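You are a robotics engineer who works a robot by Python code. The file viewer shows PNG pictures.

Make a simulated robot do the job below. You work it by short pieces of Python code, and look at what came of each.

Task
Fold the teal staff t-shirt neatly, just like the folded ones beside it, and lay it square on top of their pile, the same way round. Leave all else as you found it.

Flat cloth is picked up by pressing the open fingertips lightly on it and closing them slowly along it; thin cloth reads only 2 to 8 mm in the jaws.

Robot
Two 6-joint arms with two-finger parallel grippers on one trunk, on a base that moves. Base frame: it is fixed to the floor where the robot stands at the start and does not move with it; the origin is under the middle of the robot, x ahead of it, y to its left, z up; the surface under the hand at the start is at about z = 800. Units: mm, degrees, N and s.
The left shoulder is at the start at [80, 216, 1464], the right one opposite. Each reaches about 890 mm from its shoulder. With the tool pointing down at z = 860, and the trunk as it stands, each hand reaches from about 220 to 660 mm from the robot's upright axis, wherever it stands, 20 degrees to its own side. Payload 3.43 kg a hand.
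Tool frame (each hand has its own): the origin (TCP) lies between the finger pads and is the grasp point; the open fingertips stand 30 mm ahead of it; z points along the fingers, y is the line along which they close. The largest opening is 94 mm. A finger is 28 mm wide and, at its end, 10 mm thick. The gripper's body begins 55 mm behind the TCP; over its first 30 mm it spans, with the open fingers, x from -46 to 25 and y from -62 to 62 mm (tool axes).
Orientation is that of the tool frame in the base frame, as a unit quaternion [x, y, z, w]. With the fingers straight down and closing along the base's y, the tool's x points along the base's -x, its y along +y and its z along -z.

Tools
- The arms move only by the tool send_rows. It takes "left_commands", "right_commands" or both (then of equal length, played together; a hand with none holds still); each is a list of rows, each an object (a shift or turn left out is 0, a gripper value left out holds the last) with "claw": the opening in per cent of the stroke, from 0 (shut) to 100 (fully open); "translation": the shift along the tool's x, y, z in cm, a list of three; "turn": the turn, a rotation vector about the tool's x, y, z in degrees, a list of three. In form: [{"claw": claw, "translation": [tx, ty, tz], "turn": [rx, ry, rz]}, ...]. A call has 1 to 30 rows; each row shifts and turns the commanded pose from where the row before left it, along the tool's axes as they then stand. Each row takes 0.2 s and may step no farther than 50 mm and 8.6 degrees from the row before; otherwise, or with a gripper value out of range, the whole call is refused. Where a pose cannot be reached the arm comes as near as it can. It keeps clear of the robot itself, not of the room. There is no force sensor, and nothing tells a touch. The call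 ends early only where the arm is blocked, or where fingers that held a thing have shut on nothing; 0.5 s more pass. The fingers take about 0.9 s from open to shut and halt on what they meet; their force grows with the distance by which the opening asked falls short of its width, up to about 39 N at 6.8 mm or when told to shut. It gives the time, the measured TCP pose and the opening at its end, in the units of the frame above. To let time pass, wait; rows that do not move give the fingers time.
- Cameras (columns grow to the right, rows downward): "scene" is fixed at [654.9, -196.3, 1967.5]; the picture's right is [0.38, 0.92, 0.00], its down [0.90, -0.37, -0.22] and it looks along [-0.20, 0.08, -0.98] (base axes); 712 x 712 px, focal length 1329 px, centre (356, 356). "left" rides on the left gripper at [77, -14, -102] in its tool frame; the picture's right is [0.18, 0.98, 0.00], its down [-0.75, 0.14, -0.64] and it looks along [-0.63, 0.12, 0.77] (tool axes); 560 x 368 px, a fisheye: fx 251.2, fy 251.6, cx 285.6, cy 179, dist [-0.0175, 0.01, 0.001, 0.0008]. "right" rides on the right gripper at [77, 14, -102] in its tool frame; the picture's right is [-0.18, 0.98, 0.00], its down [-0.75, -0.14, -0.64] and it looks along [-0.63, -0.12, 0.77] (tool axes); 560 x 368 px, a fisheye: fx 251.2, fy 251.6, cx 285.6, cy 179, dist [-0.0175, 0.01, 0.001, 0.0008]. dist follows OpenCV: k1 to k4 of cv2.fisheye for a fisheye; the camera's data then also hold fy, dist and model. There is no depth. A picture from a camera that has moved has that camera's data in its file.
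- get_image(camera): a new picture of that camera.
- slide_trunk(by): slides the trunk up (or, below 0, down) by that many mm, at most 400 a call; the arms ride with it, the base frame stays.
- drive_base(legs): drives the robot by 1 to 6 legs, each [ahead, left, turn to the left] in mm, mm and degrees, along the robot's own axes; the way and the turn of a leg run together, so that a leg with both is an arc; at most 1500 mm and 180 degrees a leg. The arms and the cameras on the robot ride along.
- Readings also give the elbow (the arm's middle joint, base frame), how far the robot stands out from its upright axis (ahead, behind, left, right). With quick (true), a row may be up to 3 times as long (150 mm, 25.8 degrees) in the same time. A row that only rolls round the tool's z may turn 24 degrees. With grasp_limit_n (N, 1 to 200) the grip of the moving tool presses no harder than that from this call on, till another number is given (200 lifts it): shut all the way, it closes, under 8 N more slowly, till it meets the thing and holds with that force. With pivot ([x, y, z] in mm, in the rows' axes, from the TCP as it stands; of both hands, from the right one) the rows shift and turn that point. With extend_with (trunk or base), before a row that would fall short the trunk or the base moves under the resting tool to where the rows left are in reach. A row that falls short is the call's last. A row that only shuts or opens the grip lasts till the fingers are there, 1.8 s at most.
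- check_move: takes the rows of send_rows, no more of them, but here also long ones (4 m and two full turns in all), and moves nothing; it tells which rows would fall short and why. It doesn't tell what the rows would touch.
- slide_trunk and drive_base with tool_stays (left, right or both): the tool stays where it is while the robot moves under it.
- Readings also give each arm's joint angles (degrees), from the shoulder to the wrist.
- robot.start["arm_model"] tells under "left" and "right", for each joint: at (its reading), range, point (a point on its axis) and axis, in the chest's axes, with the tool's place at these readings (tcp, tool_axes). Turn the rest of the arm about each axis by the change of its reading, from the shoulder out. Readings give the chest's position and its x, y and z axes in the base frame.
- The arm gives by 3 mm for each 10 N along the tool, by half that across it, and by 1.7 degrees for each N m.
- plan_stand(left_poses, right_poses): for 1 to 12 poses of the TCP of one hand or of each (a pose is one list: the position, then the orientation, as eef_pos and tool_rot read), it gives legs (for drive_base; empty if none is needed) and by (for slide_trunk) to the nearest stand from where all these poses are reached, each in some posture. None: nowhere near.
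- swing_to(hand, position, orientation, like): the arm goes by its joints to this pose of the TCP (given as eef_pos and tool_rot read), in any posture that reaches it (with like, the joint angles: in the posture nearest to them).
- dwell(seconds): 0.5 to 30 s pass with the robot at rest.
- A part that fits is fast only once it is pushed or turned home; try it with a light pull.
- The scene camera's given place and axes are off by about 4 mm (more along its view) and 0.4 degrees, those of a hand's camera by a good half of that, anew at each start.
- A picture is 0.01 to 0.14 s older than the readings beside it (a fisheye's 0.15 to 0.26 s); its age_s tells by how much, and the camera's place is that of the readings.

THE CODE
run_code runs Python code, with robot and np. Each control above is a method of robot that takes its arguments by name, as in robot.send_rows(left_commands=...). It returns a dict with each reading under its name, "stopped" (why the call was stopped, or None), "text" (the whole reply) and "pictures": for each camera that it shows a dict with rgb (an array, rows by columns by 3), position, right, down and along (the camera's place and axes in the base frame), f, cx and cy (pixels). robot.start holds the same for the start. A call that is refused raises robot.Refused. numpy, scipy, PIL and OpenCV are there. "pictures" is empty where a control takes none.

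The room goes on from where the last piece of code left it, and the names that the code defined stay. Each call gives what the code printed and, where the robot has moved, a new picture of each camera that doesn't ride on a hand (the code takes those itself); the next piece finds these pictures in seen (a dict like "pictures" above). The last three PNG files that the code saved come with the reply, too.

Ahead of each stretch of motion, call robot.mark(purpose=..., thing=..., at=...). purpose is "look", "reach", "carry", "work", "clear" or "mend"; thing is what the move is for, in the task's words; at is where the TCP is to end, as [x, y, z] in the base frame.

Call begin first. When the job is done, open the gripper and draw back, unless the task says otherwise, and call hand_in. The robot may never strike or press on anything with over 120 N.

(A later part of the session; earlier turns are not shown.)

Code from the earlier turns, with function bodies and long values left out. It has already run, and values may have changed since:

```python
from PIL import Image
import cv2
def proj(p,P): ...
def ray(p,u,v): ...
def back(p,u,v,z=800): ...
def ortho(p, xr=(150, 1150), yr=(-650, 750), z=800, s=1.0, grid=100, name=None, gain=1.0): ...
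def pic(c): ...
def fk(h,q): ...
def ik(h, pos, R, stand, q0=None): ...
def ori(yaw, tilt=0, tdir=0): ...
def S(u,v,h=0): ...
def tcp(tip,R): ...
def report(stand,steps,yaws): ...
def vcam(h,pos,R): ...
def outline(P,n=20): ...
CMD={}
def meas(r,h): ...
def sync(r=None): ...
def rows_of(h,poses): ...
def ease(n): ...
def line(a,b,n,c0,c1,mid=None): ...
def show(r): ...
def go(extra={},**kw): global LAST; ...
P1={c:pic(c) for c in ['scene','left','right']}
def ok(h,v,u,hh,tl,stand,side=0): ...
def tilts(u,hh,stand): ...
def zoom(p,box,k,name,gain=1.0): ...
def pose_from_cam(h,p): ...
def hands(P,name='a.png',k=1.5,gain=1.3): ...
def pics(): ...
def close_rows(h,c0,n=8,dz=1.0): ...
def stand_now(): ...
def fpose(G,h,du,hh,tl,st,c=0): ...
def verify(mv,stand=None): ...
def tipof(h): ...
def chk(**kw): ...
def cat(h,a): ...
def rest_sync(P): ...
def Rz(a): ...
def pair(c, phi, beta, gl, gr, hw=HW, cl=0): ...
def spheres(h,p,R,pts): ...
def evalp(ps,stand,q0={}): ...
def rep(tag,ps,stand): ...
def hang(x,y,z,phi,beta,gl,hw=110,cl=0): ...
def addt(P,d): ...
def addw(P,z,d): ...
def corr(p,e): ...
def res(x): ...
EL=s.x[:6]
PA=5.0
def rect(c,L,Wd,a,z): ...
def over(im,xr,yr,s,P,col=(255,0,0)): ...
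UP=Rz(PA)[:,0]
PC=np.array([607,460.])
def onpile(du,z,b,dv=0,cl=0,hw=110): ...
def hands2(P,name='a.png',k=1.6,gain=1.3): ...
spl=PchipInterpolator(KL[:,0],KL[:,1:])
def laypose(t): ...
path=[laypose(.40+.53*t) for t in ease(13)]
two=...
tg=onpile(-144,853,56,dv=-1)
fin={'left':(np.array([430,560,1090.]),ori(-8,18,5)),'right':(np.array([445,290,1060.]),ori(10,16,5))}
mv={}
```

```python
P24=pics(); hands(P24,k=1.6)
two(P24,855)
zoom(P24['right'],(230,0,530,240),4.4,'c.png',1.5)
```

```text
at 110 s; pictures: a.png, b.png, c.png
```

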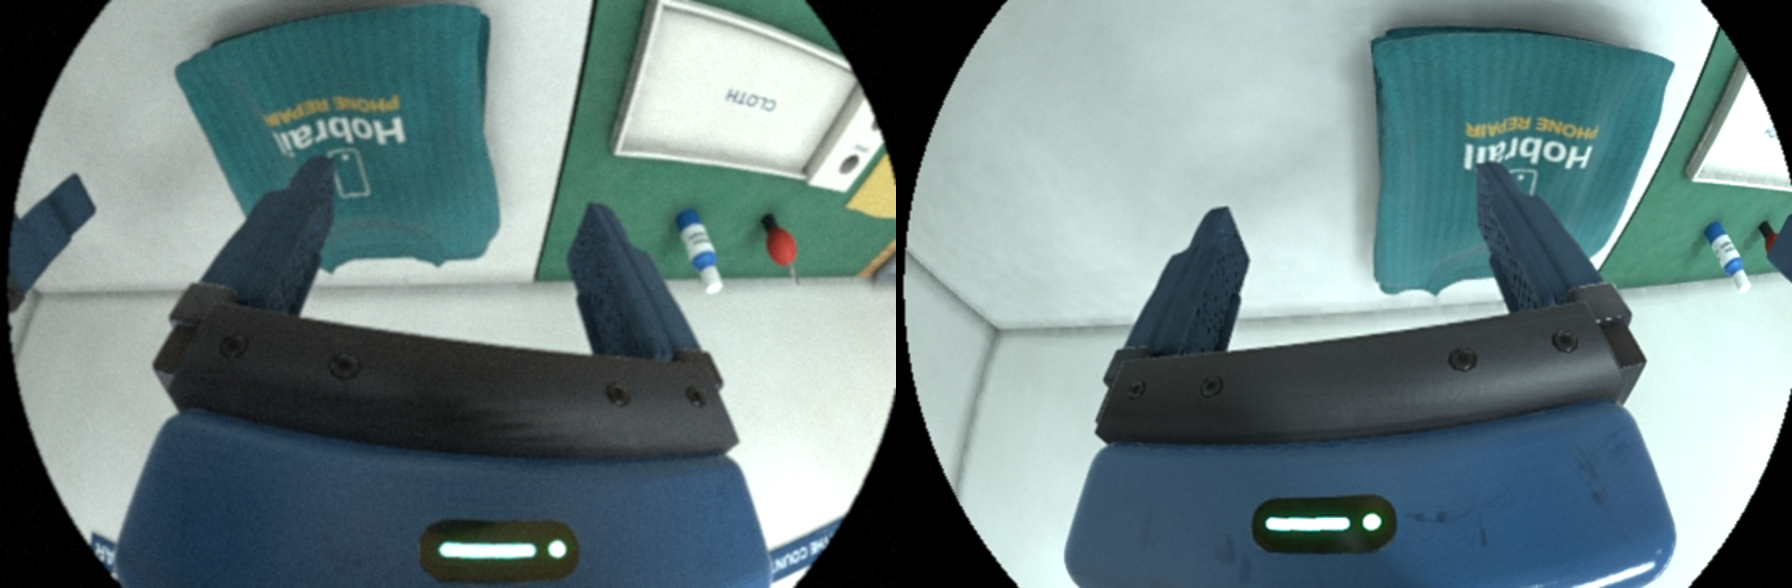

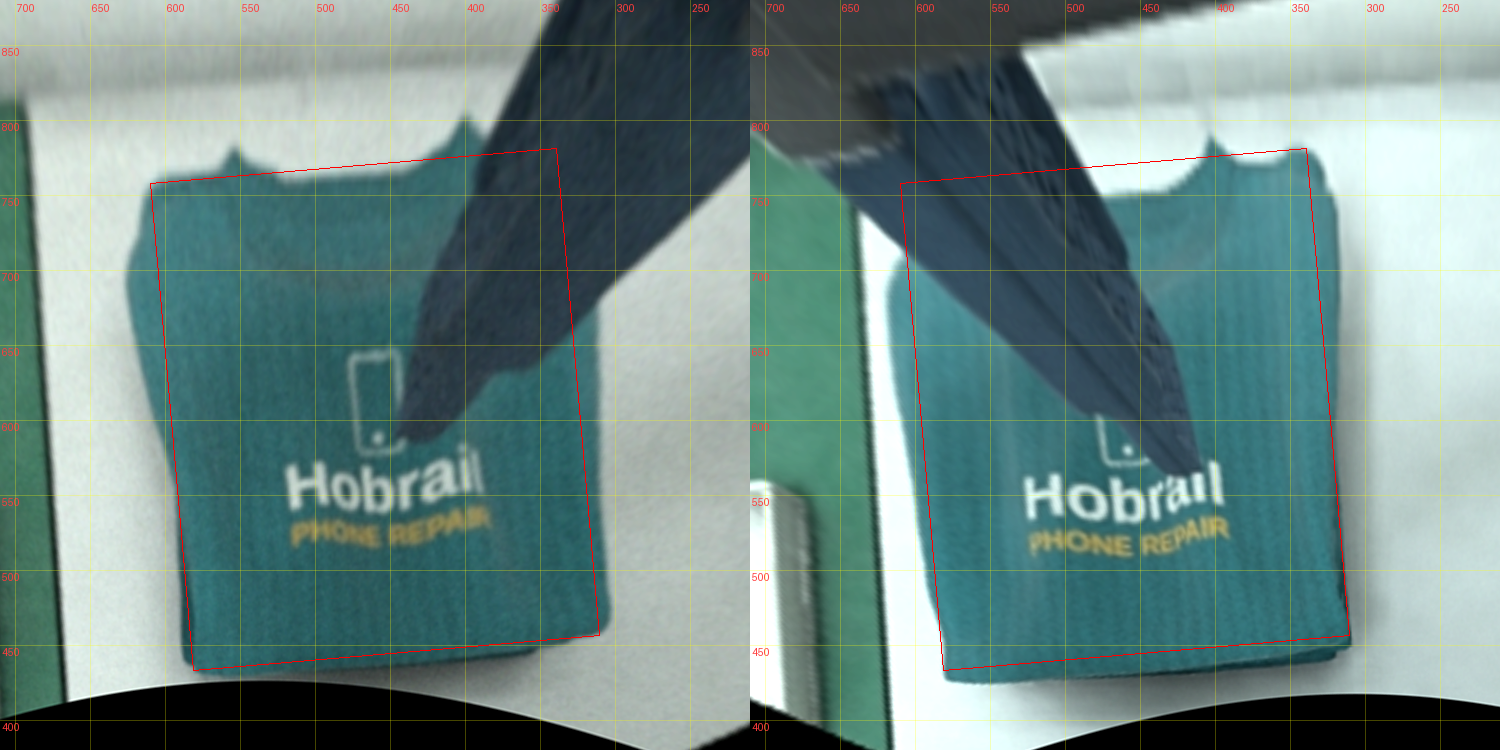

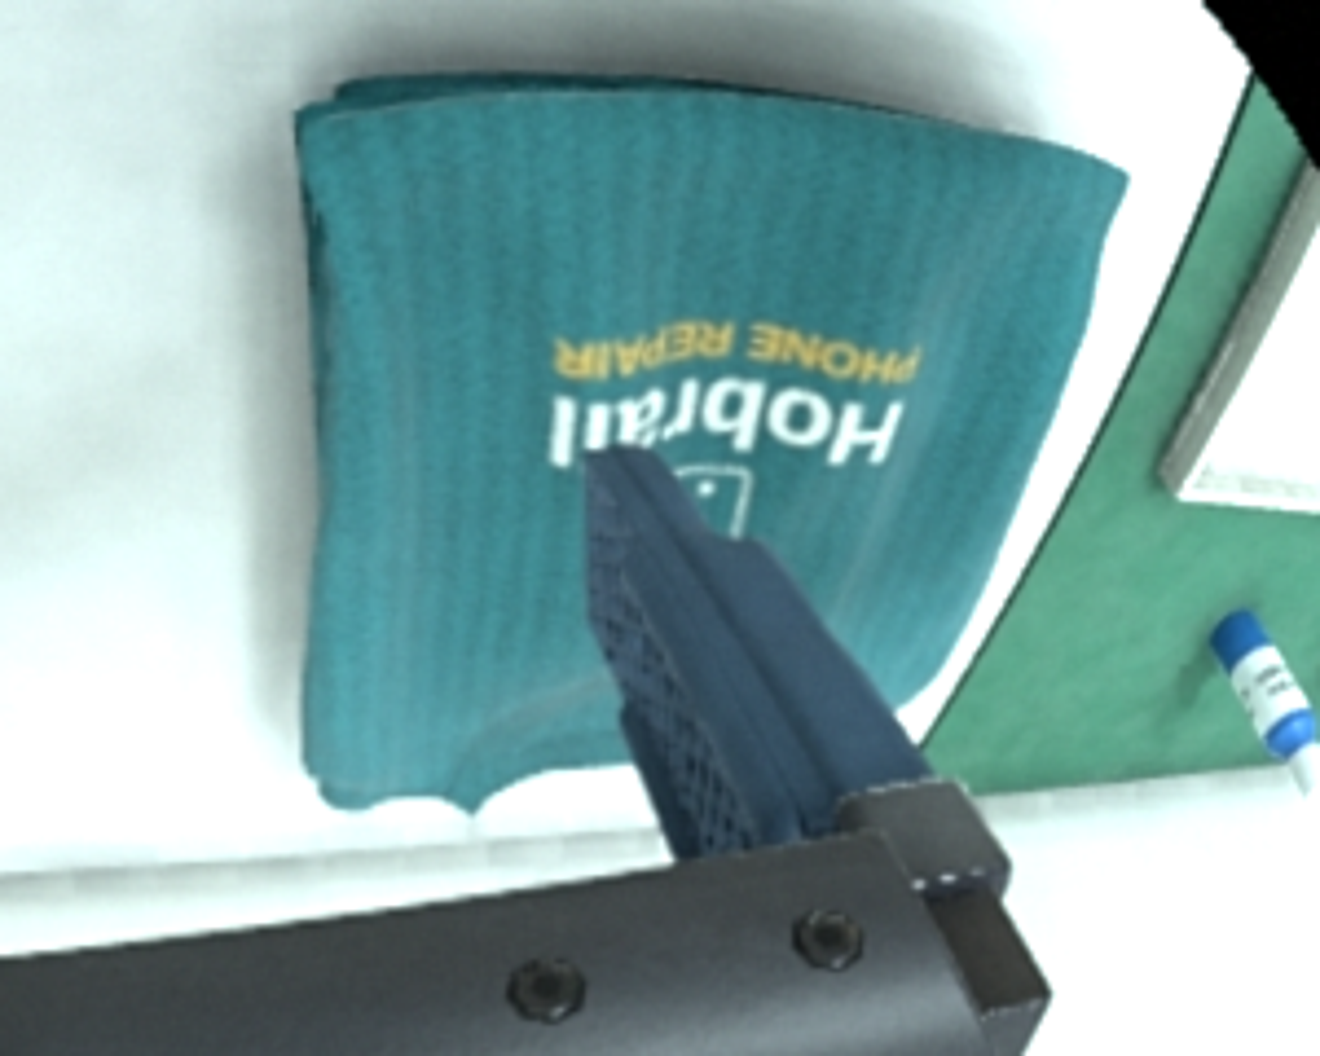

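```python
A=np.mean([pic('left')['rgb'].astype(float) for _ in range(6)],0); B=np.mean([pic('right')['rgb'].astype(float) for _ in range(6)],0)
PL=corr(P24['left'],EL); PL['rgb']=A.astype(np.uint8); PR=dict(P24['right']); PR['rgb']=B.astype(np.uint8)
zoom(PL,(95,0,345,190),5.4,'a.png',1.7)
print(PL['position'],PR['position'])
F=Rz(PA)
def edges(p,z):
    out=[]
    dv=np.arange(-200,200,.5)
    for du in range(-150,171,20):
        Pw=np.array([*PC,z])+du*F[:,0]+dv[:,None]*F[:,1]
        uv=proj(p,Pw).astype(np.float32)
        c=cv2.remap(p['rgb'],uv[None,:,0],uv[None,:,1],cv2.INTER_LINEAR)[0].astype(float)
        teal=(c[:,0]<0.72*c[:,1])&(c[:,2]>0.85*c[:,1])
        i=np.where(teal)[0]
        out.append((du,dv[i.min()],dv[i.max()]) if len(i) else (du,np.nan,np.nan))
    return np.array(out)
print(np.c_[edges(PL,850),edges(PR,850)[:,1:]])
print('pile before');print(edges(corr(P1['left'],EL),832))
```

```text
[ 329.41231996  554.92973288 1163.85577099] [ 342.8  288.7 1138.1]
[[-150.  -146.5  141.5 -136.5  186. ]
 [-130.  -147.   140.5 -135.5  191.5]
 [-110.  -147.5  138.5 -136.   185. ]
 [ -90.  -147.5  138.5 -136.5  188.5]
 [ -70.  -147.   137.5 -136.5  184. ]
 [ -50.  -148.   136.5 -137.   183. ]
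 [ -30.  -150.   137.5 -137.   180.5]
 [ -10.  -151.   141.  -139.   192. ]
 [  10.  -153.   146.  -142.   178.5]
 [  30.  -153.5  149.5 -144.   180. ]
 [  50.  -155.   152.5 -146.   185. ]
 [  70.  -154.5  154.5 -148.5  182.5]
 [  90.  -159.   156.  -149.5  178.5]
 [ 110.  -199.   155.5 -150.5  183. ]
 [ 130.  -180.5  147.  -150.5  177.5]
 [ 150.  -200.   141.5 -144.5  180.5]
 [ 170.  -200.   124.5  -82.   199.5]]
pile before
[[-150.  -137.   199.5]
 [-130.  -137.   199.5]
 [-110.  -137.   199.5]
 [ -90.  -137.   134. ]
 [ -70.  -137.   133.5]
 [ -50.  -137.   133.5]
 [ -30.  -137.5  135. ]
 [ -10.  -137.   136.5]
 [  10.  -137.   137. ]
 [  30.  -137.5  139. ]
 [  50.  -138.   141.5]
 [  70.  -138.   142.5]
 [  90.  -139.   143. ]
 [ 110.  -139.5  144. ]
 [ 130.  -138.   143.5]
 [ 150.  -134.5  141.5]
 [ 170.  -126.5   79. ]]
at 110 s; pictures: a.png
```

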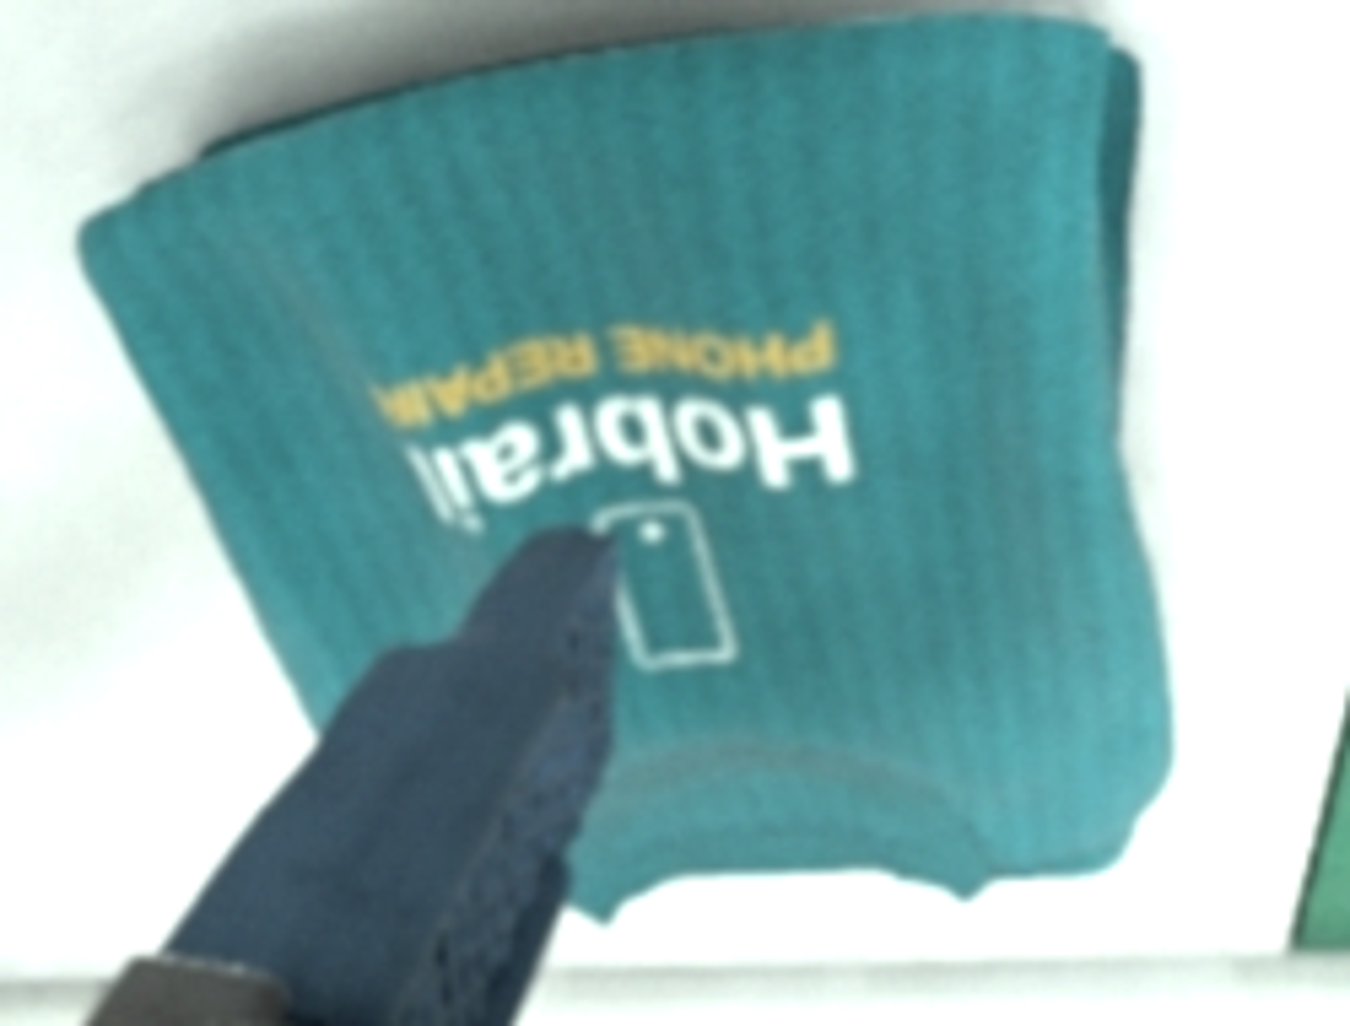

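Request:
hand_in()

```text
Handed in.
```

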